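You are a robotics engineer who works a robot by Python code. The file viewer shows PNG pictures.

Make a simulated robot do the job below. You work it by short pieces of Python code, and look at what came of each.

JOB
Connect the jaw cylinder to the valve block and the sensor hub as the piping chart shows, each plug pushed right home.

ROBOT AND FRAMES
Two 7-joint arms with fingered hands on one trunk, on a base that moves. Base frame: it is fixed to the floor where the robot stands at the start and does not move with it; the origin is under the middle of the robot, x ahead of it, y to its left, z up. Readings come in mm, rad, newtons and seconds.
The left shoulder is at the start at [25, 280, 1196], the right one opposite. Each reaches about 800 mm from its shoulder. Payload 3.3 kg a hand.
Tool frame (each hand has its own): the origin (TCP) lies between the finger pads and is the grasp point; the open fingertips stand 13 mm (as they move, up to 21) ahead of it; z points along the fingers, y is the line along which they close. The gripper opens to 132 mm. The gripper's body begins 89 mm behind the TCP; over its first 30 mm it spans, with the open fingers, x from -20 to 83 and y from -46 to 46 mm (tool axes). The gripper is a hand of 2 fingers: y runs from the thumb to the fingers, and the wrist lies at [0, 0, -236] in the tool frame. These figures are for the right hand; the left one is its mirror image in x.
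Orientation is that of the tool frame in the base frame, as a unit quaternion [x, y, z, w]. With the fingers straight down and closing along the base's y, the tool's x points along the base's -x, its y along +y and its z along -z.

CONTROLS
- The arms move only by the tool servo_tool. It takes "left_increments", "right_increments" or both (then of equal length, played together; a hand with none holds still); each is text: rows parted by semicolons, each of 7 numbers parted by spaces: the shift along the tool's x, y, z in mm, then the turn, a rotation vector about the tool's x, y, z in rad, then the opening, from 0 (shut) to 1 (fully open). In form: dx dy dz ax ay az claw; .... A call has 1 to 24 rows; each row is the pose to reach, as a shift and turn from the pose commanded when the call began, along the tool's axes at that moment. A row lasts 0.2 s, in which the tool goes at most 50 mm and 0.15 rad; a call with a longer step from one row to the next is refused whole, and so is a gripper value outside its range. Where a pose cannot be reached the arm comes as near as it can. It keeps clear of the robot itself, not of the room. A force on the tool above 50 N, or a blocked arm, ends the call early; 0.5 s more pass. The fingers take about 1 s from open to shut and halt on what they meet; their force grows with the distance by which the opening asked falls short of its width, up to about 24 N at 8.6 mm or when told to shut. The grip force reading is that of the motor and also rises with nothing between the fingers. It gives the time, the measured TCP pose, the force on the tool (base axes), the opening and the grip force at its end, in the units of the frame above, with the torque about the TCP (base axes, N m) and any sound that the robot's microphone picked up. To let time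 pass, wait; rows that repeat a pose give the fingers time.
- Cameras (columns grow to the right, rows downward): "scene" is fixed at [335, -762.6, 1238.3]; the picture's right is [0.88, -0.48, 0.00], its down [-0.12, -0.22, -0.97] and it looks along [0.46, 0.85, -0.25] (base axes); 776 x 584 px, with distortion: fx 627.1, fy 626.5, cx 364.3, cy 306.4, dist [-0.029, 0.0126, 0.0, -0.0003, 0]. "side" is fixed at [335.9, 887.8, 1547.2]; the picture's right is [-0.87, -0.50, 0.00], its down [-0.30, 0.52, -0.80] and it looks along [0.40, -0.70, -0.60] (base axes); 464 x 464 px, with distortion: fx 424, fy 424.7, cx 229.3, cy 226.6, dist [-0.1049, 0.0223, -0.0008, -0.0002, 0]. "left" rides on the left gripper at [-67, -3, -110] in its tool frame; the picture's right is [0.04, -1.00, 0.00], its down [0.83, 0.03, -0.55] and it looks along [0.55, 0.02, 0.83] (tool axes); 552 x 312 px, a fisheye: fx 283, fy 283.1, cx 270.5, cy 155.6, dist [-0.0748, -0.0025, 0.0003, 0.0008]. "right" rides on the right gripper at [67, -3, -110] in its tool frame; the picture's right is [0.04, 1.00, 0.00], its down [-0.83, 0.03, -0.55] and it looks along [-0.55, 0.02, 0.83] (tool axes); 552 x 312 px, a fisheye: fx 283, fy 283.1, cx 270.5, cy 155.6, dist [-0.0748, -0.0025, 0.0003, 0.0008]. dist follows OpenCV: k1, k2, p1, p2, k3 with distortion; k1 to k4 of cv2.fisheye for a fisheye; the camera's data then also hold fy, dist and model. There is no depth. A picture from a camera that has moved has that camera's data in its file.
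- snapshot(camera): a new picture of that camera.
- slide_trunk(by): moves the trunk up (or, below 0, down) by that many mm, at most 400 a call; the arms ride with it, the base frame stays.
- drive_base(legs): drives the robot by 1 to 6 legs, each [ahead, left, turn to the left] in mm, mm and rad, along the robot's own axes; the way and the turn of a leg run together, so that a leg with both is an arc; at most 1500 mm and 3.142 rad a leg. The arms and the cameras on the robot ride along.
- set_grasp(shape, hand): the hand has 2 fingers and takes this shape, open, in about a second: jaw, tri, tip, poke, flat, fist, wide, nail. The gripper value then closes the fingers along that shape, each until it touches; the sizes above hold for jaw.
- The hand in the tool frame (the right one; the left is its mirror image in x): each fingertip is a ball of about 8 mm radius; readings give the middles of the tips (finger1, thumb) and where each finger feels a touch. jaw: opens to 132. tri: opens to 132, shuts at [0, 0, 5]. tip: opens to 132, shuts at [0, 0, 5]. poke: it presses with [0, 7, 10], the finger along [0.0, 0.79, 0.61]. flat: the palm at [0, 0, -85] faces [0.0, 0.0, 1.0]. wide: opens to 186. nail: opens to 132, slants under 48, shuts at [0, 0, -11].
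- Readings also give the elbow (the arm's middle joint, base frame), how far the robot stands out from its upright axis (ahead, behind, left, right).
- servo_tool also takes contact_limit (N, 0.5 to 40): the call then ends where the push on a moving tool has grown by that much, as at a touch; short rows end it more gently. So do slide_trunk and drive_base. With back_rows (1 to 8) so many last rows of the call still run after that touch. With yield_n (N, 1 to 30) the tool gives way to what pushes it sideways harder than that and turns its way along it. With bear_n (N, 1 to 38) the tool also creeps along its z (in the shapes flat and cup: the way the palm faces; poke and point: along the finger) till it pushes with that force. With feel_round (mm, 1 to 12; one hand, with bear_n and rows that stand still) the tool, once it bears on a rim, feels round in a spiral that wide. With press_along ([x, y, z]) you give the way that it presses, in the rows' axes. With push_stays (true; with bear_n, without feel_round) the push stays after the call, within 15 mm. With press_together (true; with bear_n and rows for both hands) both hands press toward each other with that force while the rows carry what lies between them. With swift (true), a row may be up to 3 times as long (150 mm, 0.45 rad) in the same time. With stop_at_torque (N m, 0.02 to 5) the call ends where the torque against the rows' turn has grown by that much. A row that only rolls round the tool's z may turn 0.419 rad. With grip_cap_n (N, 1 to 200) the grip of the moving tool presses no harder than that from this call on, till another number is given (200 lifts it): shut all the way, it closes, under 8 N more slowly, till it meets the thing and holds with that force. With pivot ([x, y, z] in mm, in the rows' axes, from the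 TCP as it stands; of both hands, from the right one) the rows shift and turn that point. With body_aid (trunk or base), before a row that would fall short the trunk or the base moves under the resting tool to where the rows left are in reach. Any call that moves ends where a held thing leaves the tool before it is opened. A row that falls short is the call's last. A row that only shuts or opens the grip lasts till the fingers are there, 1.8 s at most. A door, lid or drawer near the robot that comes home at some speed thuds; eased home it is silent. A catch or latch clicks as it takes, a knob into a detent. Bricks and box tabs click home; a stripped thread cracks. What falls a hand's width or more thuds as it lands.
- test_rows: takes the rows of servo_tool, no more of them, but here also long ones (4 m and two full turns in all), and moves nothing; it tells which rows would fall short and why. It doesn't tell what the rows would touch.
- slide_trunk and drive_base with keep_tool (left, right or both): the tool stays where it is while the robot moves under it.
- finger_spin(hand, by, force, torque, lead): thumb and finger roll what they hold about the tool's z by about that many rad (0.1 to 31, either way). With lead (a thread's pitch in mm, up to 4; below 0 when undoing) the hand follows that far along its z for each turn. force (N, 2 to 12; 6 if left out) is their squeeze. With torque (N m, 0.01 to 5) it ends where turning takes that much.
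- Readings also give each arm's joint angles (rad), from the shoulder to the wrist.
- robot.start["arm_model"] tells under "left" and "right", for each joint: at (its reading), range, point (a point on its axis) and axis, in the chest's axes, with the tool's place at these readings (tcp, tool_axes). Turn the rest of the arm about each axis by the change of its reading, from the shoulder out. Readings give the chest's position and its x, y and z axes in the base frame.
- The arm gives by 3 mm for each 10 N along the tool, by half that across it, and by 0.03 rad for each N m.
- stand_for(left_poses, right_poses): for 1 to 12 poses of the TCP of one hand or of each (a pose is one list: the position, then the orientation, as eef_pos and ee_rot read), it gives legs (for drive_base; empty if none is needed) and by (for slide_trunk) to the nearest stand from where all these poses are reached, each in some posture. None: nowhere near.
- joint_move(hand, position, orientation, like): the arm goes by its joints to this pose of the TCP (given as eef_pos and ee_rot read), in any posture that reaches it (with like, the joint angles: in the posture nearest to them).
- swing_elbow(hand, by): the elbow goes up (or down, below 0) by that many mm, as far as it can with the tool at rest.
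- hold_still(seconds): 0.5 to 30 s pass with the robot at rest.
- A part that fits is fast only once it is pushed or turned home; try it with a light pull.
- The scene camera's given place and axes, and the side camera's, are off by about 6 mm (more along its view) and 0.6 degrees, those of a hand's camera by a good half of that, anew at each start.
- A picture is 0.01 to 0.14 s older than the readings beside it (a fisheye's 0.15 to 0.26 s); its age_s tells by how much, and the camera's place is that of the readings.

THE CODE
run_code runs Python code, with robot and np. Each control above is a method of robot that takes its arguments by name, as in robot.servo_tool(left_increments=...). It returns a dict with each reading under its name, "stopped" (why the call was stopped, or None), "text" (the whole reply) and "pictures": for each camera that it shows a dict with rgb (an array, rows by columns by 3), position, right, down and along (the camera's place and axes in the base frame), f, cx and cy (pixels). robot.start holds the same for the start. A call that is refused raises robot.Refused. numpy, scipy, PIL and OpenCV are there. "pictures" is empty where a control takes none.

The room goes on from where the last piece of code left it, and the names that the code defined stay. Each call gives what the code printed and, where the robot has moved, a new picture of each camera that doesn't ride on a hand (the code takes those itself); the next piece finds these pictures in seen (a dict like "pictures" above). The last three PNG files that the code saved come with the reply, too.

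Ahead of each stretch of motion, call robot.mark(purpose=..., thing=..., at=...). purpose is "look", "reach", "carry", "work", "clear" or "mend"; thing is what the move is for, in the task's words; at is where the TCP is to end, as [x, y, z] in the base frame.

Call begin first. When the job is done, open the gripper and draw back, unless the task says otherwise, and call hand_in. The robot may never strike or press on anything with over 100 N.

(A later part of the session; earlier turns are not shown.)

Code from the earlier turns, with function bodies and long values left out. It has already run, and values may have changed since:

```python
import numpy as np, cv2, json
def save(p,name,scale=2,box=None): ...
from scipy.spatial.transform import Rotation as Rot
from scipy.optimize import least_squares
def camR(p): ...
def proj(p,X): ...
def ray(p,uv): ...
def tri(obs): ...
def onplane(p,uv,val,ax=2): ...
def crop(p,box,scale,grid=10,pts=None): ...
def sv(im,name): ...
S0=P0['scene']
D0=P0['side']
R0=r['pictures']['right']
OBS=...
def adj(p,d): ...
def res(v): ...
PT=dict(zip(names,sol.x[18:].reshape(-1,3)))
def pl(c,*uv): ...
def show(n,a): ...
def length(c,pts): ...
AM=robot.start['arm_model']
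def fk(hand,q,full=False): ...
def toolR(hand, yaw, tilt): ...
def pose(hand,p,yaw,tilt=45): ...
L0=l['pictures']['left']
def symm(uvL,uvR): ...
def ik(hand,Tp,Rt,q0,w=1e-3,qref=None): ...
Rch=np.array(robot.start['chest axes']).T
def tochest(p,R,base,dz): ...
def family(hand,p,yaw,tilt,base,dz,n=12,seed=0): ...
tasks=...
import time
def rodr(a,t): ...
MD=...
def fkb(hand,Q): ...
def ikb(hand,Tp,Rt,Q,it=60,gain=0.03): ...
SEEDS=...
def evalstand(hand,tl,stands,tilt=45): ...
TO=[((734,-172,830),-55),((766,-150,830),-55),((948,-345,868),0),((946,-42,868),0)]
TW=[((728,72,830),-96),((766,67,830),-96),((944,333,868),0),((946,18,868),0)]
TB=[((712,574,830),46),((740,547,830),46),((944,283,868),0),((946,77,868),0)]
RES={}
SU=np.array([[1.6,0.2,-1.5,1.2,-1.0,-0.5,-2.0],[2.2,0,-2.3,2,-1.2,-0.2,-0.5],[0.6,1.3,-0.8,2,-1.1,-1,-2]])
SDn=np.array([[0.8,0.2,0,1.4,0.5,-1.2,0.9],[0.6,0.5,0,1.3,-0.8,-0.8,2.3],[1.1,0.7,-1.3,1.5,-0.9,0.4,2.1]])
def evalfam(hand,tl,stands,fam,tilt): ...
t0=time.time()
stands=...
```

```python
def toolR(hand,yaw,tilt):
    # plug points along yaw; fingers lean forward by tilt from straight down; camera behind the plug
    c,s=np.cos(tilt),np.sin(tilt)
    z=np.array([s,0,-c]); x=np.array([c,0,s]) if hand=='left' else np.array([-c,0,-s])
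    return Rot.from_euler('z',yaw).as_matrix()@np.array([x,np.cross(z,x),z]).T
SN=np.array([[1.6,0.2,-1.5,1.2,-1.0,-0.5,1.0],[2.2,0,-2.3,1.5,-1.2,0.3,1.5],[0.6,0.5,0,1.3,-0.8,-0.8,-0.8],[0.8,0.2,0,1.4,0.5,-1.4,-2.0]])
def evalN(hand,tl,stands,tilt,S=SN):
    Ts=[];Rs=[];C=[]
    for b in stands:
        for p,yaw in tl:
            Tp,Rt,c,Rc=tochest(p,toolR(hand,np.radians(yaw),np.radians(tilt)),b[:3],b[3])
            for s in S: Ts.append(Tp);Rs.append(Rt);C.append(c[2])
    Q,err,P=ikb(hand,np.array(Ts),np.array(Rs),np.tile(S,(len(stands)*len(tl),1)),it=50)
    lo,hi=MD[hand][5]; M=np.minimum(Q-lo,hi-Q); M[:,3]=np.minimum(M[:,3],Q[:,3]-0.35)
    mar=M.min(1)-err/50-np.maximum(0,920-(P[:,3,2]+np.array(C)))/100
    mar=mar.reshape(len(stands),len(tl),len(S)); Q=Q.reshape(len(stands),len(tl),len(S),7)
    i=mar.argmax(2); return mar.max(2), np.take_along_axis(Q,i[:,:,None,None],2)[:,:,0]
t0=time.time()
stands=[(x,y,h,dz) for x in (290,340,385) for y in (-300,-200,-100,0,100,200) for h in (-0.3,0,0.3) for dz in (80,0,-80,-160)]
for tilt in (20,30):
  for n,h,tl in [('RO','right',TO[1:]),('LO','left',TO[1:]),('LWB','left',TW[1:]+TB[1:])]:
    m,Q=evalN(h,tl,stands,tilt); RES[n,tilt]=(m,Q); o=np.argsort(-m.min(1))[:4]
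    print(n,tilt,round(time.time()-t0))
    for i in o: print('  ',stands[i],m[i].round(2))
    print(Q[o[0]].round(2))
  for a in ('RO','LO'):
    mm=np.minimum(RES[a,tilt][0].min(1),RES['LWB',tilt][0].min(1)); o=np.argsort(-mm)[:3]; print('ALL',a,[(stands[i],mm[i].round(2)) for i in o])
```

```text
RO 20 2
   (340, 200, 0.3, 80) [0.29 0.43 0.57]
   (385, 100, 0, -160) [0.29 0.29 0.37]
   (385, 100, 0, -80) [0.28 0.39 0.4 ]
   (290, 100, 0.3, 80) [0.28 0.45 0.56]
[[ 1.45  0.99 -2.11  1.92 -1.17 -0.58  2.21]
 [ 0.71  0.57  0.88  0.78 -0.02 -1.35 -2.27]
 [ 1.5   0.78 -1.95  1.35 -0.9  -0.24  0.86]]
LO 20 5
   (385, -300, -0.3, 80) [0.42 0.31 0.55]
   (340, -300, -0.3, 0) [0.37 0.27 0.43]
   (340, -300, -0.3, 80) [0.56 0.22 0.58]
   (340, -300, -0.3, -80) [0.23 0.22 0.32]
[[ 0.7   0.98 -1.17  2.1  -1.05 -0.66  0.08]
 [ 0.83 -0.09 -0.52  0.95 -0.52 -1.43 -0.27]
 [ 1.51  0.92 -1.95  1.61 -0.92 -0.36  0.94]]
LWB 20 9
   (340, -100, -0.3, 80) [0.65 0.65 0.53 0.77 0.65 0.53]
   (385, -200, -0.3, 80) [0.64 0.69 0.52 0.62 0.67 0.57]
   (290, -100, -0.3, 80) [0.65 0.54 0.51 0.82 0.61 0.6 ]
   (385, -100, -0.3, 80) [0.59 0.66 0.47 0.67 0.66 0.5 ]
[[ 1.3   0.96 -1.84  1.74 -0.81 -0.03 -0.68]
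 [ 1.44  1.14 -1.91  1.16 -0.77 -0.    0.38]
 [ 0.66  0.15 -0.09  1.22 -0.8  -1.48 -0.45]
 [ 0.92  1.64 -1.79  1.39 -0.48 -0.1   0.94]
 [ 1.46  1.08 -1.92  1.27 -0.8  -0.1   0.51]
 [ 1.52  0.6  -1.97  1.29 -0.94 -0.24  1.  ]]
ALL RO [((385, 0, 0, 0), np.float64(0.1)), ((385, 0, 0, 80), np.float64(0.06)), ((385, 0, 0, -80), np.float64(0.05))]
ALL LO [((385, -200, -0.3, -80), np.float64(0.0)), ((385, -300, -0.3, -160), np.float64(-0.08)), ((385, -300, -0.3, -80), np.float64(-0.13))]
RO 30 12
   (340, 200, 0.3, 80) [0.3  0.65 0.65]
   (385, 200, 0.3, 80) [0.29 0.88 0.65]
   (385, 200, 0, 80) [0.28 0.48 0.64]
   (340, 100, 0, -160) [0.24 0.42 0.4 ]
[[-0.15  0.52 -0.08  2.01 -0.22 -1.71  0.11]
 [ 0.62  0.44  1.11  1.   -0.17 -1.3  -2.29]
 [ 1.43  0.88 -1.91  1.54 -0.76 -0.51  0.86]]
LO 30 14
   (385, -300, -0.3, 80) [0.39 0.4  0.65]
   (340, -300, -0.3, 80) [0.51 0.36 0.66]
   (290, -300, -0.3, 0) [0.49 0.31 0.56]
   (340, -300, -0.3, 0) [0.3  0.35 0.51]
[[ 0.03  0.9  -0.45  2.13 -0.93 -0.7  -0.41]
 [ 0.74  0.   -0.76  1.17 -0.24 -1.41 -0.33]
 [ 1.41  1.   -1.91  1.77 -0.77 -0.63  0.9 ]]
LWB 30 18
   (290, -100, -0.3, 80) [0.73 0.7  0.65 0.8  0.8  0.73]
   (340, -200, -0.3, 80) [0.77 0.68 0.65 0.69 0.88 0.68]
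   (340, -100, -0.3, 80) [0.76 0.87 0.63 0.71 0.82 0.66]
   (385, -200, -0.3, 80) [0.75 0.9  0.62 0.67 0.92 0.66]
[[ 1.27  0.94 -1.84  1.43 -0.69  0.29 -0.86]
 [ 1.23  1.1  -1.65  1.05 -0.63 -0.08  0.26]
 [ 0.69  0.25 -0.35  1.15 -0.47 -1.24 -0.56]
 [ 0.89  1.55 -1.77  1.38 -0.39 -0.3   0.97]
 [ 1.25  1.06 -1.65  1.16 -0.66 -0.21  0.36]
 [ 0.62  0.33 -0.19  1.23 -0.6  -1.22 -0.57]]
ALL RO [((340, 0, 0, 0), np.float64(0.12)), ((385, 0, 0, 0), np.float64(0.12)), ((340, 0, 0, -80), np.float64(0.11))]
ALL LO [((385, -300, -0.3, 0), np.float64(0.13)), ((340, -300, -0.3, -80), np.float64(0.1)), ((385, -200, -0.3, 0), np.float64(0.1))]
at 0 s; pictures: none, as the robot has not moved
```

```python
stands=[(x,y,0,dz) for x in (340,375) for y in (-160,-110,-60,0,60,120,180) for dz in (60,0,-60)]
mL,QL=evalN('left',TW+TB,stands,27); mR,QR=evalN('right',TO,stands,22)
for s,a,b in zip(stands,mL,mR): print(s,a.round(2),b.round(2))
i=stands.index((375,-110,0,0)); print(QL[i].round(2))
```

```text
(340, -160, 0, 60) [0.65 0.63 0.35 0.5  0.69 0.72 0.54 0.61] [ 0.08 -0.97  0.41 -4.44]
(340, -160, 0, 0) [0.58 0.58 0.55 0.51 0.66 0.66 0.56 0.55] [-0.1  -0.58  0.43 -4.19]
(340, -160, 0, -60) [0.56 0.54 0.45 0.46 0.47 0.45 0.53 0.48] [-1.65 -0.57  0.42 -4.22]
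(340, -110, 0, 60) [0.67 0.65 0.54 0.37 0.8  0.74 0.56 0.52] [ 0.11  0.13  0.46 -2.96]
(340, -110, 0, 0) [0.6  0.6  0.56 0.41 0.63 0.59 0.61 0.52] [-0.13  0.03  0.5  -2.5 ]
(340, -110, 0, -60) [0.57 0.56 0.53 0.4  0.39 0.38 0.52 0.46] [-0.01 -1.2   0.43 -2.82]
(340, -60, 0, 60) [0.68 0.65 0.56 0.24 0.75 0.67 0.63 0.39] [ 0.14  0.16  0.47 -1.42]
(340, -60, 0, 0) [0.62 0.62 0.61 0.26 0.56 0.52 0.6  0.42] [ 0.15  0.06  0.53 -1.06]
(340, -60, 0, -60) [0.58 0.58 0.52 0.22 0.31 0.31 0.51 0.43] [ 0.16  0.07  0.44 -1.89]
(340, 0, 0, 60) [ 0.68  0.66  0.63 -0.42  0.67  0.62  0.63  0.24] [ 0.21  0.21  0.43 -0.19]
(340, 0, 0, 0) [0.64 0.64 0.6  0.07 0.45 0.41 0.57 0.25] [0.23 0.22 0.53 0.08]
(340, 0, 0, -60) [0.6  0.6  0.51 0.08 0.22 0.24 0.49 0.22] [0.25 0.24 0.45 0.09]
(340, 60, 0, 60) [ 0.6   0.5   0.62 -1.79  0.55  0.48  0.61 -0.44] [0.24 0.25 0.47 0.21]
(340, 60, 0, 0) [ 0.64  0.55  0.57 -1.86  0.33  0.32  0.54  0.07] [0.25 0.25 0.51 0.26]
(340, 60, 0, -60) [ 0.61  0.58  0.49 -2.81  0.17  0.2   0.47  0.08] [0.26 0.26 0.46 0.23]
(340, 120, 0, 60) [ 0.4   0.28  0.59 -3.66  0.42  0.4   0.47 -1.83] [0.26 0.27 0.24 0.39]
(340, 120, 0, 0) [ 0.45  0.35  0.53 -3.41  0.25  0.26  0.5  -1.84] [0.25 0.26 0.45 0.39]
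(340, 120, 0, -60) [ 0.47  0.39  0.47 -3.38  0.16  0.19  0.45 -2.81] [0.25 0.26 0.42 0.41]
(340, 180, 0, 60) [ 0.16 -0.14  0.44 -5.8   0.34  0.32  0.32 -3.74] [ 0.28  0.29 -0.29  0.47]
(340, 180, 0, 0) [ 0.22  0.09  0.48 -5.37  0.21  0.23  0.32 -3.43] [0.24 0.26 0.03 0.49]
(340, 180, 0, -60) [ 0.26  0.14  0.44 -5.4   0.17  0.21  0.33 -3.41] [0.22 0.24 0.24 0.43]
(375, -160, 0, 60) [0.66 0.65 0.58 0.57 0.8  0.83 0.68 0.62] [ 0.09  0.01  0.53 -3.82]
(375, -160, 0, 0) [0.59 0.58 0.62 0.49 0.68 0.66 0.62 0.53] [-0.86  0.02  0.47 -4.16]
(375, -160, 0, -60) [0.55 0.56 0.53 0.45 0.44 0.42 0.51 0.46] [-1.58 -1.27  0.43 -4.48]
(375, -110, 0, 60) [0.67 0.67 0.68 0.47 0.86 0.79 0.65 0.58] [ 0.04  0.13  0.56 -2.17]
(375, -110, 0, 0) [0.6  0.6  0.62 0.46 0.64 0.6  0.61 0.5 ] [-0.07 -0.53  0.49 -3.96]
(375, -110, 0, -60) [0.55 0.57 0.51 0.43 0.38 0.34 0.5  0.45] [ 0.01 -0.74  0.43 -3.54]
(375, -60, 0, 60) [0.69 0.68 0.65 0.32 0.8  0.71 0.64 0.5 ] [ 0.14  0.08  0.59 -2.3 ]
(375, -60, 0, 0) [0.61 0.62 0.61 0.34 0.57 0.52 0.58 0.47] [ 0.14  0.08  0.5  -0.48]
(375, -60, 0, -60) [0.56 0.58 0.5  0.33 0.29 0.26 0.49 0.43] [ 0.14  0.09  0.44 -0.34]
(375, 0, 0, 60) [0.69 0.68 0.63 0.16 0.69 0.63 0.63 0.32] [0.19 0.2  0.61 0.17]
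(375, 0, 0, 0) [0.63 0.64 0.58 0.16 0.45 0.39 0.55 0.34] [0.16 0.21 0.52 0.16]
(375, 0, 0, -60) [0.6  0.6  0.49 0.11 0.16 0.18 0.47 0.33] [0.13 0.24 0.44 0.12]
(375, 60, 0, 60) [ 0.65  0.58  0.62 -2.63  0.56  0.47  0.6   0.15] [0.22 0.23 0.61 0.32]
(375, 60, 0, 0) [ 0.64  0.62  0.54 -0.94  0.3   0.28  0.52  0.15] [0.21 0.24 0.54 0.35]
(375, 60, 0, -60) [ 0.61  0.61  0.47 -0.72  0.1   0.15  0.46  0.11] [0.18 0.26 0.45 0.35]
(375, 120, 0, 60) [ 0.45  0.37  0.6  -3.22  0.43  0.39  0.56 -2.63] [0.23 0.25 0.58 0.51]
(375, 120, 0, 0) [ 0.49  0.43  0.51 -4.05  0.2   0.22  0.48 -1.02] [0.23 0.25 0.56 0.46]
(375, 120, 0, -60) [ 0.51  0.45  0.46 -4.45  0.11  0.16  0.44 -0.78] [0.25 0.26 0.45 0.42]
(375, 180, 0, 60) [ 0.24  0.13  0.55 -4.98  0.34  0.3   0.42 -3.24] [0.25 0.27 0.35 0.55]
(375, 180, 0, 0) [ 0.29  0.19  0.48 -5.36  0.17  0.2   0.41 -4.29] [0.22 0.24 0.51 0.48]
(375, 180, 0, -60) [ 0.3   0.23  0.44 -5.24  0.12  0.18  0.41 -4.46] [0.21 0.23 0.36 0.43]
[[ 1.59  0.78 -1.97  1.87 -0.8   0.15 -0.61]
 [ 1.55  0.7  -1.89  1.67 -0.86  0.24 -0.68]
 [ 1.65  0.84 -1.94  1.2  -0.83 -0.03  0.4 ]
 [ 1.67  0.09 -1.99  1.16 -1.   -0.19  1.1 ]
 [ 1.55  1.56 -1.93  1.53 -0.82 -0.31  0.73]
 [ 1.55  1.46 -1.91  1.54 -0.87 -0.35  0.83]
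 [ 1.66  0.78 -1.95  1.3  -0.86 -0.11  0.54]
 [ 1.69  0.27 -2.    1.29 -0.97 -0.21  1.04]]
at 0 s; pictures: none, as the robot has not moved
```

```python
ST=robot.start
LOG=[]
def upd(o):
    global ST
    ST=dict(ST); ST.update({k:v for k,v in o.items() if k!='pictures'}); LOG.append(o); return o
def cur(hand):
    return np.array(ST[hand+'_eef_pos'],float), Rot.from_quat(ST[hand+'_ee_rot']).as_matrix()
def brief(o,hand):
    print('t',o.get('time'),'stopped:',o.get('stopped'))
    for ln in o['text'].split('\n'):
        other='right_' if hand=='left' else 'left_'
        if not ln.startswith((other,'time','chest','stands','trunk')): print('  ',ln)
robot.mark(purpose='reach',thing='blue hose',at=[748,167,1208])
o=upd(robot.drive_base(legs=[[356,-89,0.0]]))
print(o['text'])
R1=robot.snapshot(camera='right')['pictures']['right']; L1=robot.snapshot(camera='left')['pictures']['left']
save(np.vstack([L1['rgb'],R1['rgb']]),'hands.png',2)
```

```text
time: 3.1
left_eef_pos: [755.0, 166.8, 1207.9]
left_ee_rot: [0.001, 1.0, 0.0, -0.001]
left_force: [0.2, 1.0, -0.5]
left_torque: [0.03, -0.01, 0.02]
left_gripper_width: 131.9
left_grip_force: 0.1
left_shape: jaw
left_fingertips: [[0.5, 73.7, 4.3], [0.5, -75.2, 5.1]]
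left_joint angles: [2.719, 0.101, -2.545, 1.272, -1.47, 1.243, -2.517]
left_elbow: [530.2, 203.8, 1447.0]
right_eef_pos: [763.9, -158.4, 1108.3]
right_ee_rot: [0.0, 1.0, 0.0, -0.001]
right_force: [0.2, -0.2, -0.6]
right_torque: [-0.03, 0.0, 0.01]
right_gripper_width: 131.9
right_grip_force: 0.1
right_shape: jaw
right_fingertips: [[-0.3, 73.4, 4.6], [-0.5, -74.5, 4.7]]
right_joint angles: [2.354, -0.133, -1.977, 1.157, -1.466, 0.88, 1.175]
right_elbow: [600.1, -307.4, 1383.3]
trunk travel left (down, up): [-478.0, 283.0]
robot x, y, heading: [363.2, -91.8, 0.002]
stands out: [486.0, 299.0, 365.0, 338.0]
chest position: [370.1, -88.4, 1195.1]
chest axes: [[0.9995, -0.0014, -0.0304], [0.0014, 1.0, -0.0006], [0.0304, 0.0005, 0.9995]]
at 3 s; pictures: scene, side, hands.png
```

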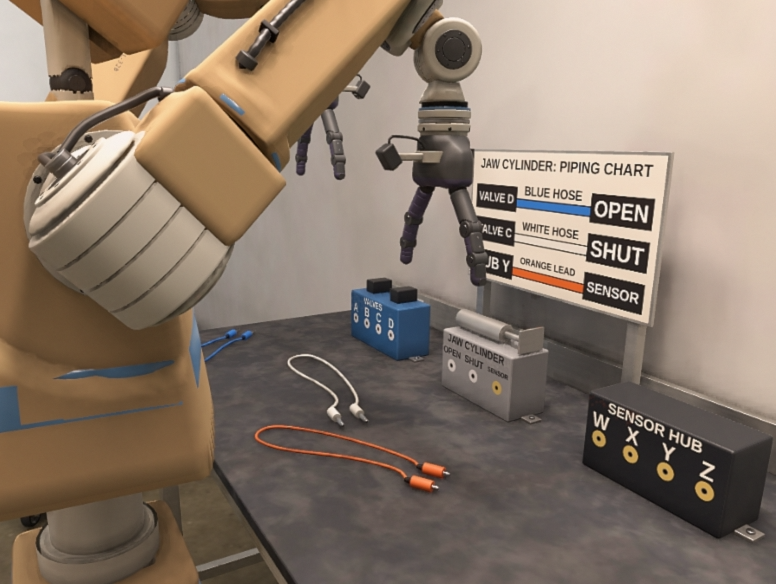

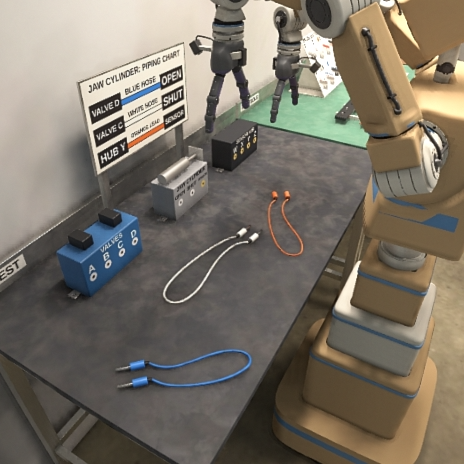

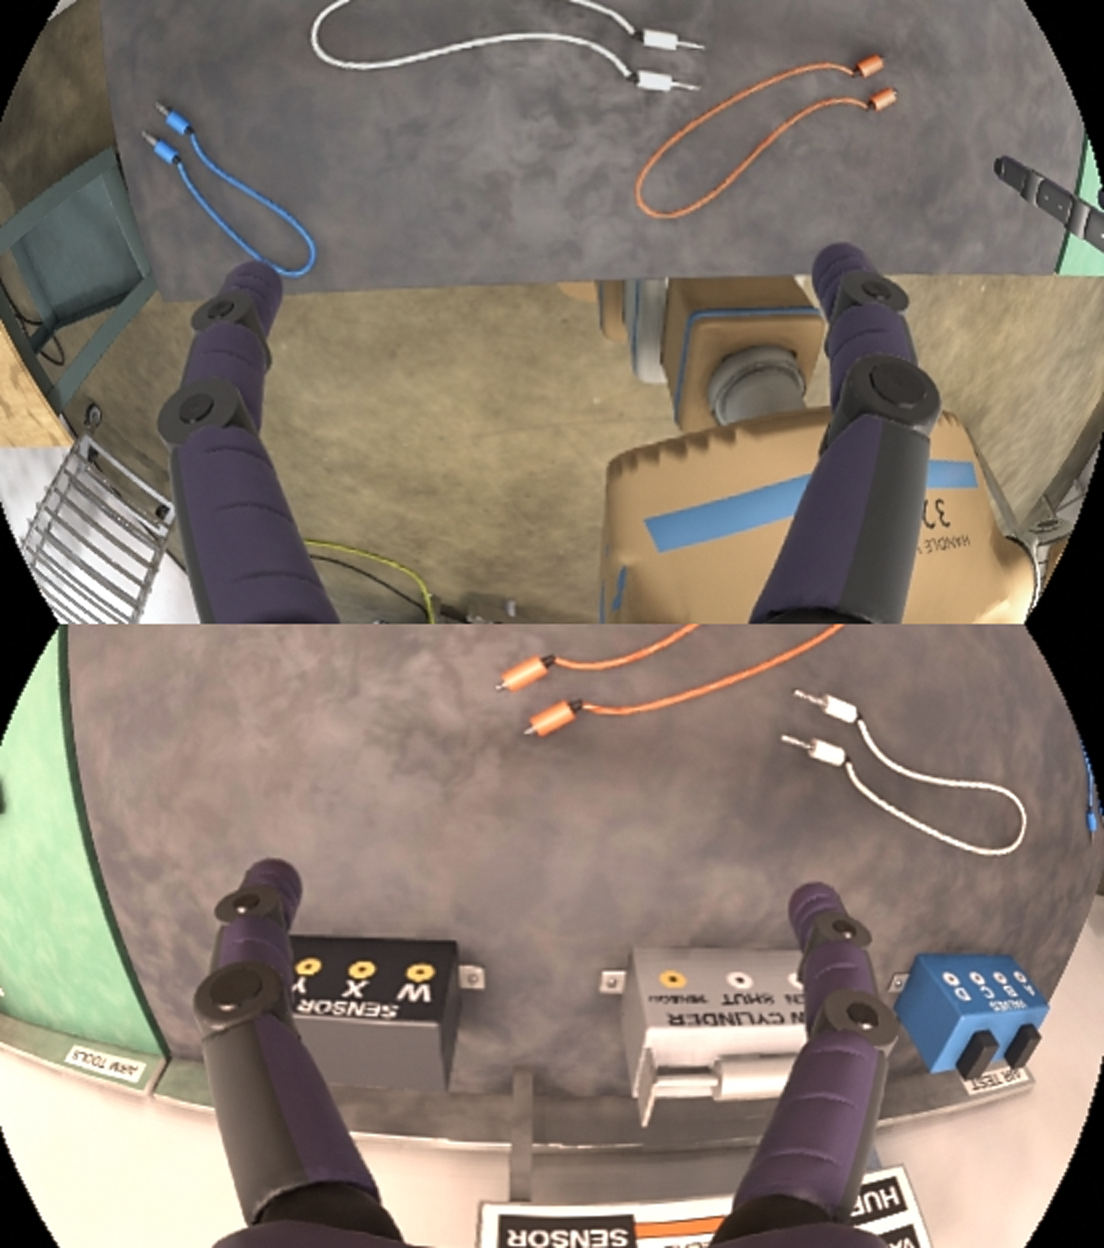

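```python
def snap(cam,n=3):
    ps=[robot.snapshot(camera=cam)['pictures'][cam] for i in range(n)]
    p=dict(ps[-1]); p['rgb']=np.mean([q['rgb'].astype(float) for q in ps],0).round().astype(np.uint8); p['cam']=cam
    p['spread']=float(np.ptp([q['position'] for q in ps],axis=0).max())
    return p
def blob(p,uv,r,kind):
    im=p['rgb'].astype(float); x0=int(round(uv[0]))-r; y0=int(round(uv[1]))-r
    x0=max(x0,0); y0=max(y0,0); w=im[y0:y0+2*r+1,x0:x0+2*r+1]; k=6
    w=cv2.resize(w,None,fx=k,fy=k,interpolation=cv2.INTER_CUBIC)
    if kind=='white': s=w.min(2)
    elif kind=='gold': s=w[...,0]+w[...,1]-1.5*w[...,2]
    elif kind=='blue': s=w[...,2]-w[...,0]
    elif kind=='orange': s=w[...,0]-w[...,2]
    c=(int((uv[0]-x0+.5)*k),int((uv[1]-y0+.5)*k))
    bg=np.median(np.r_[s[0],s[-1],s[:,0],s[:,-1]]); fg=np.percentile(s,97)
    m=(s>(bg+fg)/2).astype(np.uint8)
    cs,_=cv2.findContours(m,cv2.RETR_EXTERNAL,cv2.CHAIN_APPROX_NONE)
    cs=[q for q in cs if len(q)>12]
    q=max(cs,key=lambda q:cv2.pointPolygonTest(q,(float(c[0]),float(c[1])),True))
    M=cv2.moments(q); return (round(x0+(M['m10']/M['m00']+.5)/k-.5,2),round(y0+(M['m01']/M['m00']+.5)/k-.5,2))
S0['cam']='scene';D0['cam']='side';R0['cam']='right'
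R1=snap('right'); L1=snap('left'); print(R1['spread'])
sv(crop(R1,(135,140,535,215),3),'a.png')
sv(crop(R1,(235,0,455,90),6),'b.png')
sv(np.vstack([crop(L1,(300,5,460,65),8),crop(L1,(50,40,210,100),8)]),'c.png')
```

```text
0.0
at 3 s; pictures: a.png, b.png, c.png
```

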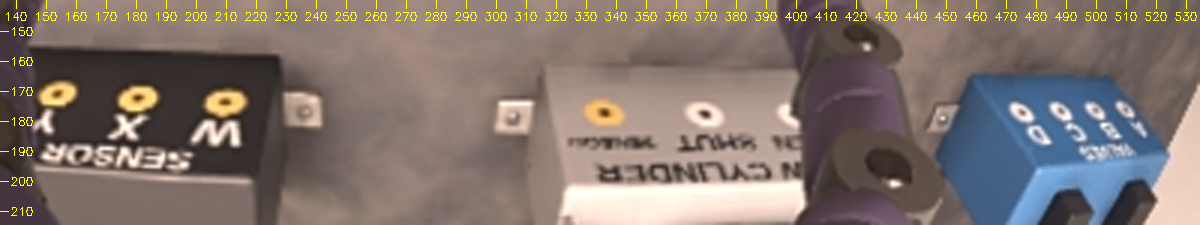

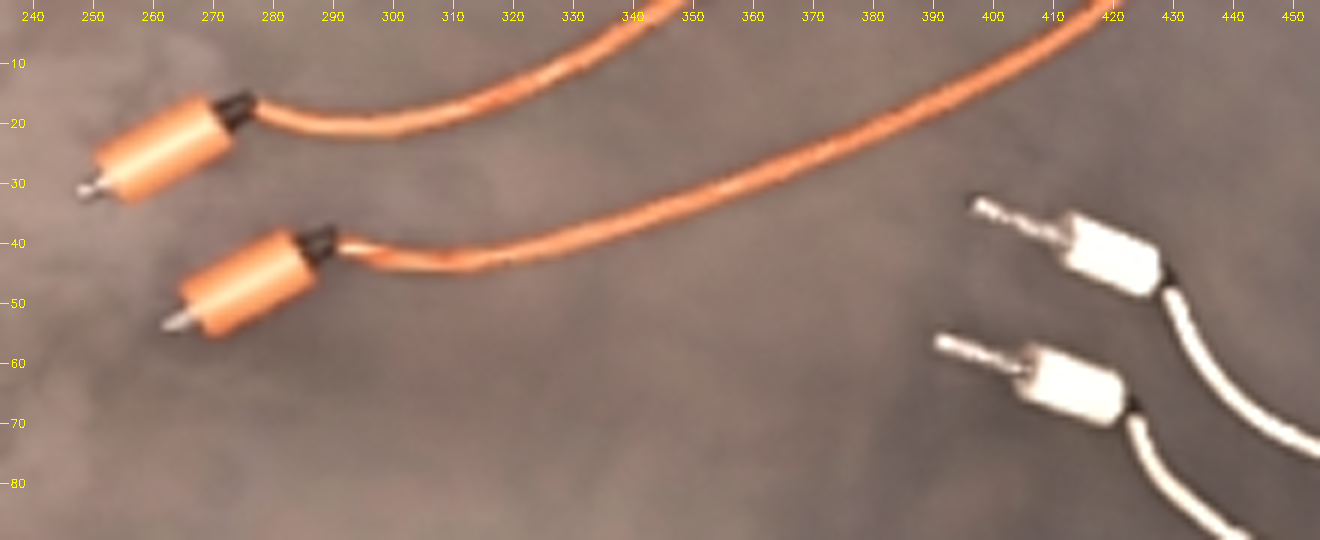

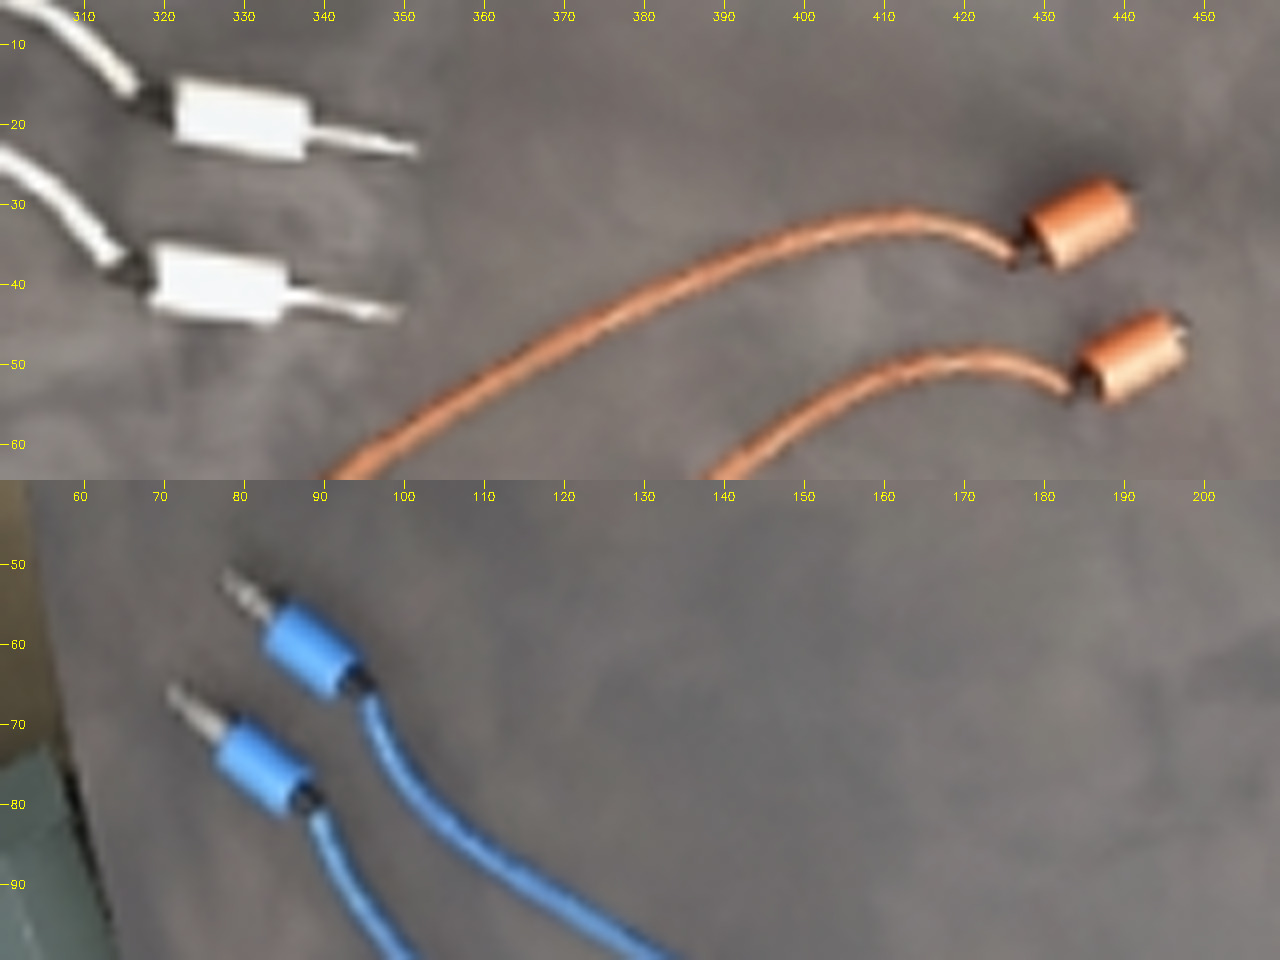

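```python
PIC={'S':S0,'D':D0,'R':R0,'R1':R1,'L1':L1}
for k,uv,r_,kind in [('Y',(154,171),9,'gold'),('X',(180.5,172.5),9,'gold'),('W',(210,174),9,'gold'),('SENSOR',(336,177),9,'gold'),('SHUT',(369,177.5),9,'white'),('Dv',(475,177),6,'white'),('C',(488,176.5),6,'white'),('B',(499.5,176.5),5,'white'),('A',(509.5,176),5,'white')]:
    b=blob(R1,uv,r_,kind); print(k,b); OBS[k]['R1']=b
OBS['o1']['R1']=(261.8,24.3); OBS['o2']['R1']=(275.6,46.7); OBS['w1']['R1']=(419.9,42.0); OBS['w2']['R1']=(413.0,63.5)
OBS['w2']['L1']=(329.6,19.2); OBS['w1']['L1']=(326.9,39.9); OBS['o2']['L1']=(434.5,32.6); OBS['o1']['L1']=(440.9,49.1); OBS['b2']['L1']=(88.4,60.8); OBS['b1']['L1']=(82.6,75.3)
CN=['scene','side','left','right']; CC={c:np.zeros(6) for c in CN}; PC={}
SOCK=[['A','B','C','Dv'],['OPEN','SHUT','SENSOR'],['W','X','Y','Z']]
EXTRA=[]   # functions (points dict) -> residuals
def fixed(p): 
    return adj(p,CC[p['cam']])
def BA(verbose=True):
    global PT
    names=[k for k in OBS if len(OBS[k])>=1]
    for k in names:
        if k not in PT: PT[k]=tri([(fixed(PIC[c]),uv) for c,uv in OBS[k].items()])[0]
    hp=[c for c in PIC if PIC[c]['cam'] in('left','right')]
    n0=24+6*len(hp); bypic={c:[i for i,k in enumerate(names) if c in OBS[k]] for c in PIC}
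    UV={c:np.array([OBS[names[i]][c] for i in bypic[c]]) for c in PIC}
    def res(v,detail=False):
        X=v[n0:].reshape(-1,3); out=[]; D={}
        for c,p in PIC.items():
            if not bypic[c]: continue
            d=v[6*CN.index(p['cam']):][:6].copy()
            if c in hp: d+=v[24+6*hp.index(c):][:6]
            e=proj(adj(p,d),X[bypic[c]])-UV[c]; D[c]=e
            out.append(e.ravel()/0.3)
        for i,c in enumerate(CN):
            s=0.55 if i>1 else 1
            out+= [v[6*i:6*i+3]/(np.array([3.5,3.5,5])*s),v[6*i+3:6*i+6]/(0.007*s)]
        out.append((v[24:n0].reshape(-1,6)/np.array([.3,.3,.3,.0012,.0012,.0012])).ravel())
        P=dict(zip(names,X))
        z=np.array([P[k][2] for k in names if k[0] in 'wob' and k[1].isdigit() and '_' not in k]); out.append((z-z.mean())/0.3)
        allz=[]
        for g in SOCK:
            a=np.array([P[k] for k in g]); out.append((a[:,2]-a[:,2].mean())/0.15); out.append(np.diff(a,2,axis=0).ravel()/0.15)
        for f in EXTRA: out.append(np.atleast_1d(f(P)))
        if detail: return D
        return np.concatenate(out)
    v0=np.r_[np.concatenate([CC[c] for c in CN]),np.concatenate([PC.get(c,np.zeros(6)) for c in hp]),np.array([PT[k] for k in names]).ravel()]
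    s=least_squares(res,v0,loss='soft_l1',f_scale=2.0,x_scale='jac')
    for i,c in enumerate(CN): CC[c]=s.x[6*i:6*i+6]
    for i,c in enumerate(hp): PC[c]=s.x[24+6*i:30+6*i]
    PT.update(dict(zip(names,s.x[n0:].reshape(-1,3))))
    cov=np.linalg.pinv(s.jac.T@s.jac); sd=np.sqrt(np.diag(cov))
    if verbose:
        print('cost',round(s.cost,1),'n',len(s.fun)-len(v0))
        for i,c in enumerate(CN): print(c,CC[c][:3].round(2),(CC[c][3:]*1000).round(1),'sd',sd[6*i:6*i+3].round(1),(1000*sd[6*i+3:6*i+6]).round(1))
        D=res(s.x,True); print({c:round(float(np.abs(e).max()),2) for c,e in D.items()})
        for i,k in enumerate(names): print(' ',k,PT[k].round(1),sd[n0+3*i:n0+3*i+3].round(1))
BA()
def chestpose():
    return np.array(ST['chest position']),np.array(ST['chest axes']).T
def fkw(hand,q):
    c,Rc=chestpose(); T,R,P,A=fk(hand,np.array(q),True); return c+Rc@T,Rc@R,c+P@Rc.T
def ikw(hand,p,R,q0,it=60):
    c,Rc=chestpose(); Q,e,P=ikb(hand,(Rc.T@(np.array(p)-c))[None],(Rc.T@R)[None],np.array([q0],float),it=it); return Q[0],e[0]
TILT=np.radians(26)
Rg=toolR('left',np.radians(46),TILT); pre=PT['b2']-Rg[:,2]*75
qg,e=ikw('left',pre,Rg,[1.55,1.46,-1.91,1.54,-0.87,-0.35,0.83]); print(pre.round(),qg.round(2),e)
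q0=np.array(ST['left_joint angles'])
for s in np.linspace(0,1,7):
    T,R,P=fkw('left',q0+(qg-q0)*s); print(round(s,2),T.round(),R[:,2].round(2),'elbow',P[3].round())
```

```text
Y (153.82, 170.98)
X (180.54, 172.52)
W (209.68, 173.85)
SENSOR (335.91, 177.3)
SHUT (369.53, 177.87)
Dv (475.07, 177.12)
C (488.17, 176.82)
B (499.63, 176.59)
A (509.59, 176.15)
cost 39.6 n 107
scene [  4.26  -6.65 -12.62] [ 1.5  1.4 -0.3] sd [2.5 2.7 3.6] [2.  2.  2.7]
side [-9.36 10.92 -1.58] [ 0.6 -5.1 -0.8] sd [3.9 3.6 3.4] [2.6 2.9 3. ]
left [-2.95 -0.39  4.07] [ 0.7 -0.2  8.1] sd [2.2 1.7 2.2] [3.4 2.5 2.4]
right [-5.11 -0.3  -3.86] [ 4.7 -3.2  4.3] sd [2.4 1.7 2.1] [2.6 1.9 1.8]
{'S': 0.33, 'D': 0.32, 'R': 0.74, 'R1': 0.48, 'L1': 0.21}
  A [966.4 435.5 864.6] [2.3 2.6 2.5]
  B [966.9 385.  864.7] [2.3 2.6 2.5]
  C [967.4 334.5 864.7] [2.2 2.5 2.5]
  Dv [967.9 284.  864.7] [2.2 2.5 2.5]
  OPEN [969.5  76.5 864.9] [2.1 2.4 2.5]
  SHUT [970.1  15.8 864.9] [2.1 2.4 2.5]
  SENSOR [970.6 -45.  864.9] [2.1 2.4 2.5]
  W [ 972.9 -251.9  864.8] [2.1 2.6 2.5]
  X [ 973.4 -302.4  864.8] [2.2 2.7 2.5]
  Y [ 973.9 -352.9  864.8] [2.2 2.7 2.5]
  Z [ 974.3 -403.4  864.8] [2.3 2.8 2.5]
  w1 [734.3  70.9 824.2] [1.9 2.3 2.3]
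  w2 [773.2  65.9 823.9] [1.9 2.3 2.3]
  o1 [ 740.9 -176.   824. ] [1.9 2.4 2.3]
  o2 [ 773.7 -154.8  824. ] [1.9 2.4 2.3]
  b1 [718.3 580.5 824.2] [2.2 2.7 2.3]
  b2 [747.2 553.3 824.1] [2.2 2.7 2.3]
[724. 530. 891.] [ 1.72  1.49 -1.81  1.73 -1.22 -0.4   0.99] 1.2857792367460479e-13
0.0 [ 749.  166. 1209.] [ 0.  0. -1.] elbow [ 534.  204. 1448.]
0.17 [ 776.  214. 1142.] [-0.02 -0.02 -1.  ] elbow [ 566.  268. 1413.]
0.33 [ 795.  257. 1072.] [ 0.02 -0.05 -1.  ] elbow [ 581.  328. 1365.]
0.5 [ 804.  303. 1006.] [ 0.1  -0.06 -0.99] elbow [ 575.  382. 1311.]
0.67 [800. 361. 950.] [ 0.2  -0.02 -0.98] elbow [ 547.  427. 1260.]
0.83 [776. 437. 909.] [ 0.28  0.1  -0.95] elbow [ 500.  460. 1219.]
1.0 [724. 530. 891.] [ 0.3   0.32 -0.9 ] elbow [ 438.  479. 1195.]
at 3 s; pictures: none, as the robot has not moved
```

```python
def intool(p,o,h):
    T=np.array(o[h+'_eef_pos']); R=Rot.from_quat(o[h+'_ee_rot']).as_matrix()
    return (R.T@(p['position']-T)).round(2), (camR(p)@R).round(4).tolist()
print(intool(R0,robot.start,'right')); print(intool(R1,ST,'right')); print(intool(L0,robot.start,'left')); print(intool(L1,ST,'left'))
print(ST['left_eef_pos'],ST['left_ee_rot'])
o=robot.snapshot(camera='right'); print(o.keys(), {a:b for a,b in o['pictures']['right'].items() if a!='rgb'})
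for h in ('left','right'):
    T,R,P=fkw(h,ST[h+'_joint angles']); print(h,T.round(1),ST[h+'_eef_pos'])
print(PC)
```

```text
(array([  70.23,   -1.9 , -113.46]), [[0.0426, 0.999, 0.0018], [-0.8314, 0.0364, -0.5545], [-0.5541, 0.022, 0.8321]])
(array([  67.72,   -1.4 , -111.66]), [[0.0403, 0.9992, 0.0015], [-0.8324, 0.0344, -0.5532], [-0.5528, 0.0211, 0.8331]])
(array([ -68.1 ,   -5.08, -109.61]), [[0.0396, -0.9992, -0.0018], [0.8329, 0.034, -0.5524], [0.5519, 0.0203, 0.8335]])
(array([ -67.39,   -4.77, -110.23]), [[0.0417, -0.9991, -0.0015], [0.8324, 0.0356, -0.5529], [0.5526, 0.0217, 0.8332]])
[755.0, 166.8, 1207.9] [0.001, 1.0, 0.0, -0.001]
dict_keys(['stopped', 'text', 'taken', 'pictures']) {'position': array([ 696.4, -159.8, 1220.1]), 'right': array([-0.0403,  0.9992, -0.0014]), 'down': array([0.8335, 0.0344, 0.5515]), 'along': array([ 0.5511,  0.0211, -0.8342]), 'f': 283.0, 'cx': 270.5, 'cy': 155.6, 'fy': 283.1, 'dist': array([-0.0748, -0.0025,  0.0003,  0.0008]), 'model': 'fisheye', 'age_s': 0.209}
left [ 749.5  165.9 1209.5] [755.0, 166.8, 1207.9]
right [ 758.7 -158.  1110.6] [763.9, -158.4, 1108.3]
{'R': array([ 0.06785564,  0.14623674,  0.12854978,  0.00122417, -0.0004915 ,
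        0.00020461]), 'R1': array([-1.46286895e-01, -1.54312753e-01, -1.69690773e-01, -7.32333522e-04,
        1.91770628e-04,  1.58615131e-04]), 'L1': array([-5.71436547e-02, -9.33186155e-03,  3.90268666e-02,  6.39973527e-05,
       -1.61928068e-05,  5.56286115e-04])}
at 3 s; pictures: none, as the robot has not moved
```

```python
pb2=np.array([745,551,826.])
pre=pb2-Rg[:,2]*80
qg,e=ikw('left',pre,Rg,[1.3,1.46,-1.7,1.54,-0.8,-0.5,0.7],it=300); print(pre.round(),qg.round(2),e)
def quat(R): return [float(v) for v in Rot.from_matrix(R).as_quat()]
robot.mark(purpose='reach',thing='blue hose plug',at=[float(v) for v in pb2])
o=upd(robot.joint_move(hand='left',position=[float(v) for v in pre],orientation=quat(Rg),like=[float(v) for v in qg]))
brief(o,'left')
L2=snap('left'); print(intool(L2,ST,'left'))
save(L2,'a.png',2.5)
```

```text
[721. 526. 898.] [ 1.76  1.5  -1.82  1.76 -1.25 -0.4   1.02] 2.929606298258402e-13
t 6.8 stopped: None
   left_eef_pos: [720.8, 527.1, 896.5]
   left_ee_rot: [0.897, 0.38, 0.206, -0.088]
   left_force: [0.5, 0.1, 0.3]
   left_torque: [0.01, 0.0, 0.0]
   left_gripper_width: 131.9
   left_grip_force: 0.1
   left_shape: jaw
   left_fingertips: [[0.5, 73.7, 4.3], [0.5, -75.2, 5.1]]
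   left_joint angles: [1.852, 1.506, -1.899, 1.78, -1.264, -0.4, 1.025]
   left_elbow: [430.4, 478.3, 1194.1]
   robot x, y, heading: [362.7, -91.7, 0.002]
(array([ -68.07,   -1.31, -109.42]), [[0.0429, -0.9991, 0.0008], [0.8317, 0.0353, -0.5542], [0.5536, 0.0245, 0.8323]])
at 7 s; pictures: scene, side, a.png
```

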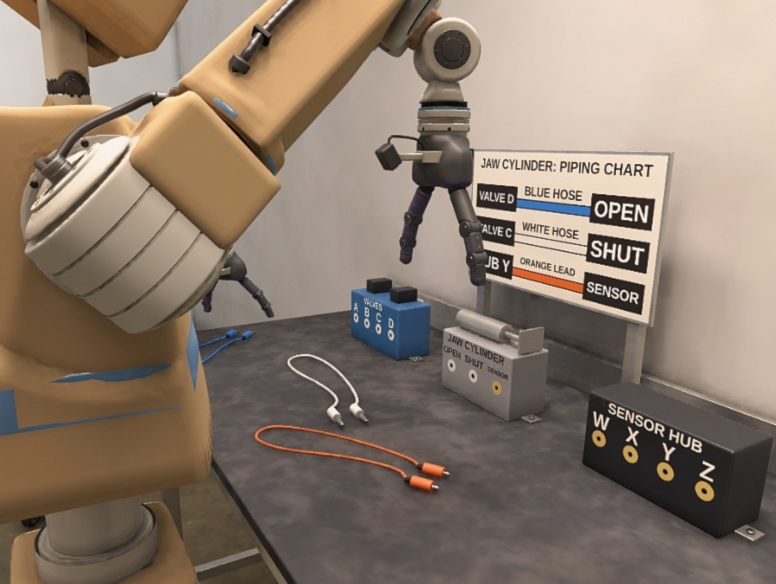

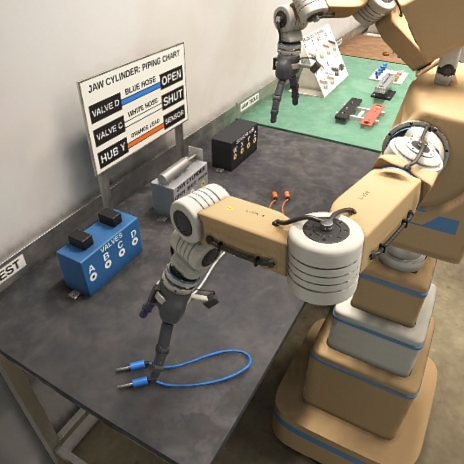

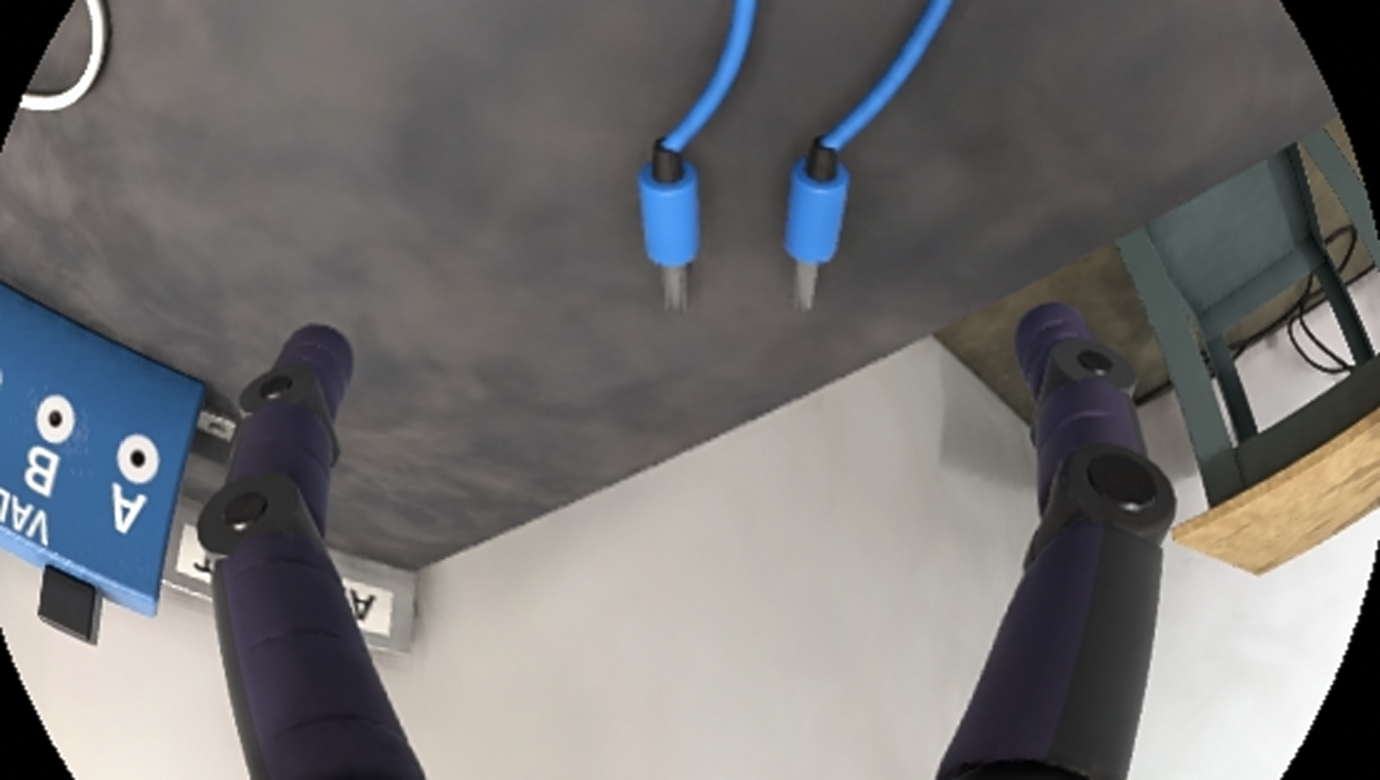

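```python
MR={'left':np.array([[0.041,-0.9992,0.0],[0.8324,0.0345,-0.553],[0.5526,0.0225,0.8331]]),'right':np.array([[0.041,0.9992,0.0],[-0.8324,0.0345,-0.553],[-0.5526,0.0225,0.8331]])}
for h in MR:
    u,s,vt=np.linalg.svd(MR[h]); MR[h]=u@vt
MP={'left':np.array([-67,-3,-110.]),'right':np.array([67,-3,-110.])}
def tcp_from(p):
    h=p['cam']; u,s,vt=np.linalg.svd(camR(p)); R=(u@vt).T@MR[h]; return p['position']-R@MP[h],R
T,R=tcp_from(L2); print(T.round(2),pre.round(2),Rot.from_matrix(R@Rg.T).as_rotvec().round(4))
def score(im,kind):
    w=im.astype(float)
    return {'blue':lambda:w[...,2]-w[...,0]*0.5-w[...,1]*0.5+0*w[...,0],'orange':lambda:w[...,0]-w[...,2],'white':lambda:w.min(2)}[kind]()
def contour(p,uv,r,kind,thr=None,k=6,opn=0):
    x0=max(int(round(uv[0]))-r,0); y0=max(int(round(uv[1]))-r,0)
    s=score(p['rgb'][y0:y0+2*r+1,x0:x0+2*r+1],kind); s=cv2.resize(s,None,fx=k,fy=k,interpolation=cv2.INTER_CUBIC)
    c=((uv[0]-x0+.5)*k,(uv[1]-y0+.5)*k)
    if thr is None:
        bg=np.median(np.r_[s[0],s[-1],s[:,0],s[:,-1]]); fg=np.median(s[int(c[1])-12:int(c[1])+12,int(c[0])-12:int(c[0])+12]); thr=(bg+fg)/2
    m=(s>thr).astype(np.uint8)
    if opn: m=cv2.morphologyEx(m,cv2.MORPH_OPEN,cv2.getStructuringElement(cv2.MORPH_ELLIPSE,(opn*k,opn*k)))
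    cs,_=cv2.findContours(m,cv2.RETR_EXTERNAL,cv2.CHAIN_APPROX_NONE)
    q=max([q for q in cs if len(q)>12],key=lambda q:cv2.pointPolygonTest(q,(float(c[0]),float(c[1])),True))[:,0].astype(float)
    return ((q+.5)/k-.5+[x0,y0])[::4]
def axis(yaw,pitch=0): return np.array([np.cos(yaw)*np.cos(pitch),np.sin(yaw)*np.cos(pitch),np.sin(pitch)])
def cylpts(c,a,r,s0,s1,n=40):
    u=np.cross(a,[0,0,1.]); u/=np.linalg.norm(u); v=np.cross(u,a); t=np.linspace(0,2*np.pi,n,endpoint=False)
    ring=r*(np.outer(np.cos(t),u)+np.outer(np.sin(t),v)); return np.vstack([c+a*s0+ring,c+a*s1+ring])
from scipy.spatial import ConvexHull
def hulld(uvs,pts):
    H=ConvexHull(uvs).equations; return (pts@H[:,:2].T+H[:,2]).max(1)
def overlay(p,box,scale,polys=(),pts=(),dots=()):
    im=crop(p,box,scale,pts=pts); x0,y0=box[:2]
    for P in polys:
        P=P[ConvexHull(P).vertices]; cv2.polylines(im,[np.round(((P-[x0,y0]+.5)*scale-.5)*16).astype(np.int32)],True,(255,0,0),1,cv2.LINE_AA,4)
    for q in dots: cv2.circle(im,tuple(np.round((q-[x0,y0]+.5)*scale-.5).astype(int).tolist()),1,(255,255,0),-1)
    return im
def fitlying(p,ct,c0,yaw0,z,r=None,L=None):
    def f(v):
        c=np.array([v[0],v[1],z]); rr=r or v[3]; LL=L or v[4]
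        return np.r_[hulld(proj(p,cylpts(c,axis(v[2]),rr,-LL/2,LL/2)),ct),(v[3]-8)*1e-2,(v[4]-28)*1e-2]
    s=least_squares(f,[c0[0],c0[1],yaw0,8,28],loss='cauchy',f_scale=0.3,x_scale=[1,1,.05,1,1]); return s.x,np.median(np.abs(s.fun))
PIC['L2']=L2
polys=[];dots=[]
for k,uv in (('b2',(267.5,86)),('b1',(326.5,85))):
    ct=contour(L2,uv,30,'blue'); pf=fixed(L2)
    v,e=fitlying(pf,ct,onplane(pf,uv,826),np.radians(46),826); print(k,v.round(2),np.degrees(v[2]),e)
    c=np.array([v[0],v[1],826]); OBS[k]['L2']=tuple(proj(pf,c)[0]); polys.append(proj(pf,cylpts(c,axis(v[2]),v[3],-v[4]/2,v[4]/2))); dots+=list(ct)
    polys.append(proj(pf,cylpts(c,axis(v[2]),3,v[4]/2,v[4]/2+28)))
sv(overlay(L2,(235,40,355,135),10,polys,dots=dots),'a.png')
OBS['A']['L2']=blob(L2,(54.7,183),13,'white'); OBS['B']['L2']=blob(L2,(21.7,167.3),13,'white'); print(OBS['A'],OBS['B'])
```

```text
[721.75 525.31 895.66] [720.64 525.77 897.9 ] [ 0.0005  0.0011 -0.0032]
b2 [748.01 545.22   0.81   7.28  27.04] 46.2457285583173 0.07968827723888694
b1 [718.98 573.14   0.8    7.23  27.24] 46.09382417856092 0.07974428540148892
{'S': (355.3, 317.3), 'D': (93.0, 276.2), 'R1': (509.59, 176.15), 'L2': (54.72, 183.14)} {'S': (366.3, 322.7), 'D': (107.7, 263.5), 'R1': (499.63, 176.59), 'L2': (21.71, 167.25)}
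at 7 s; pictures: a.png
```

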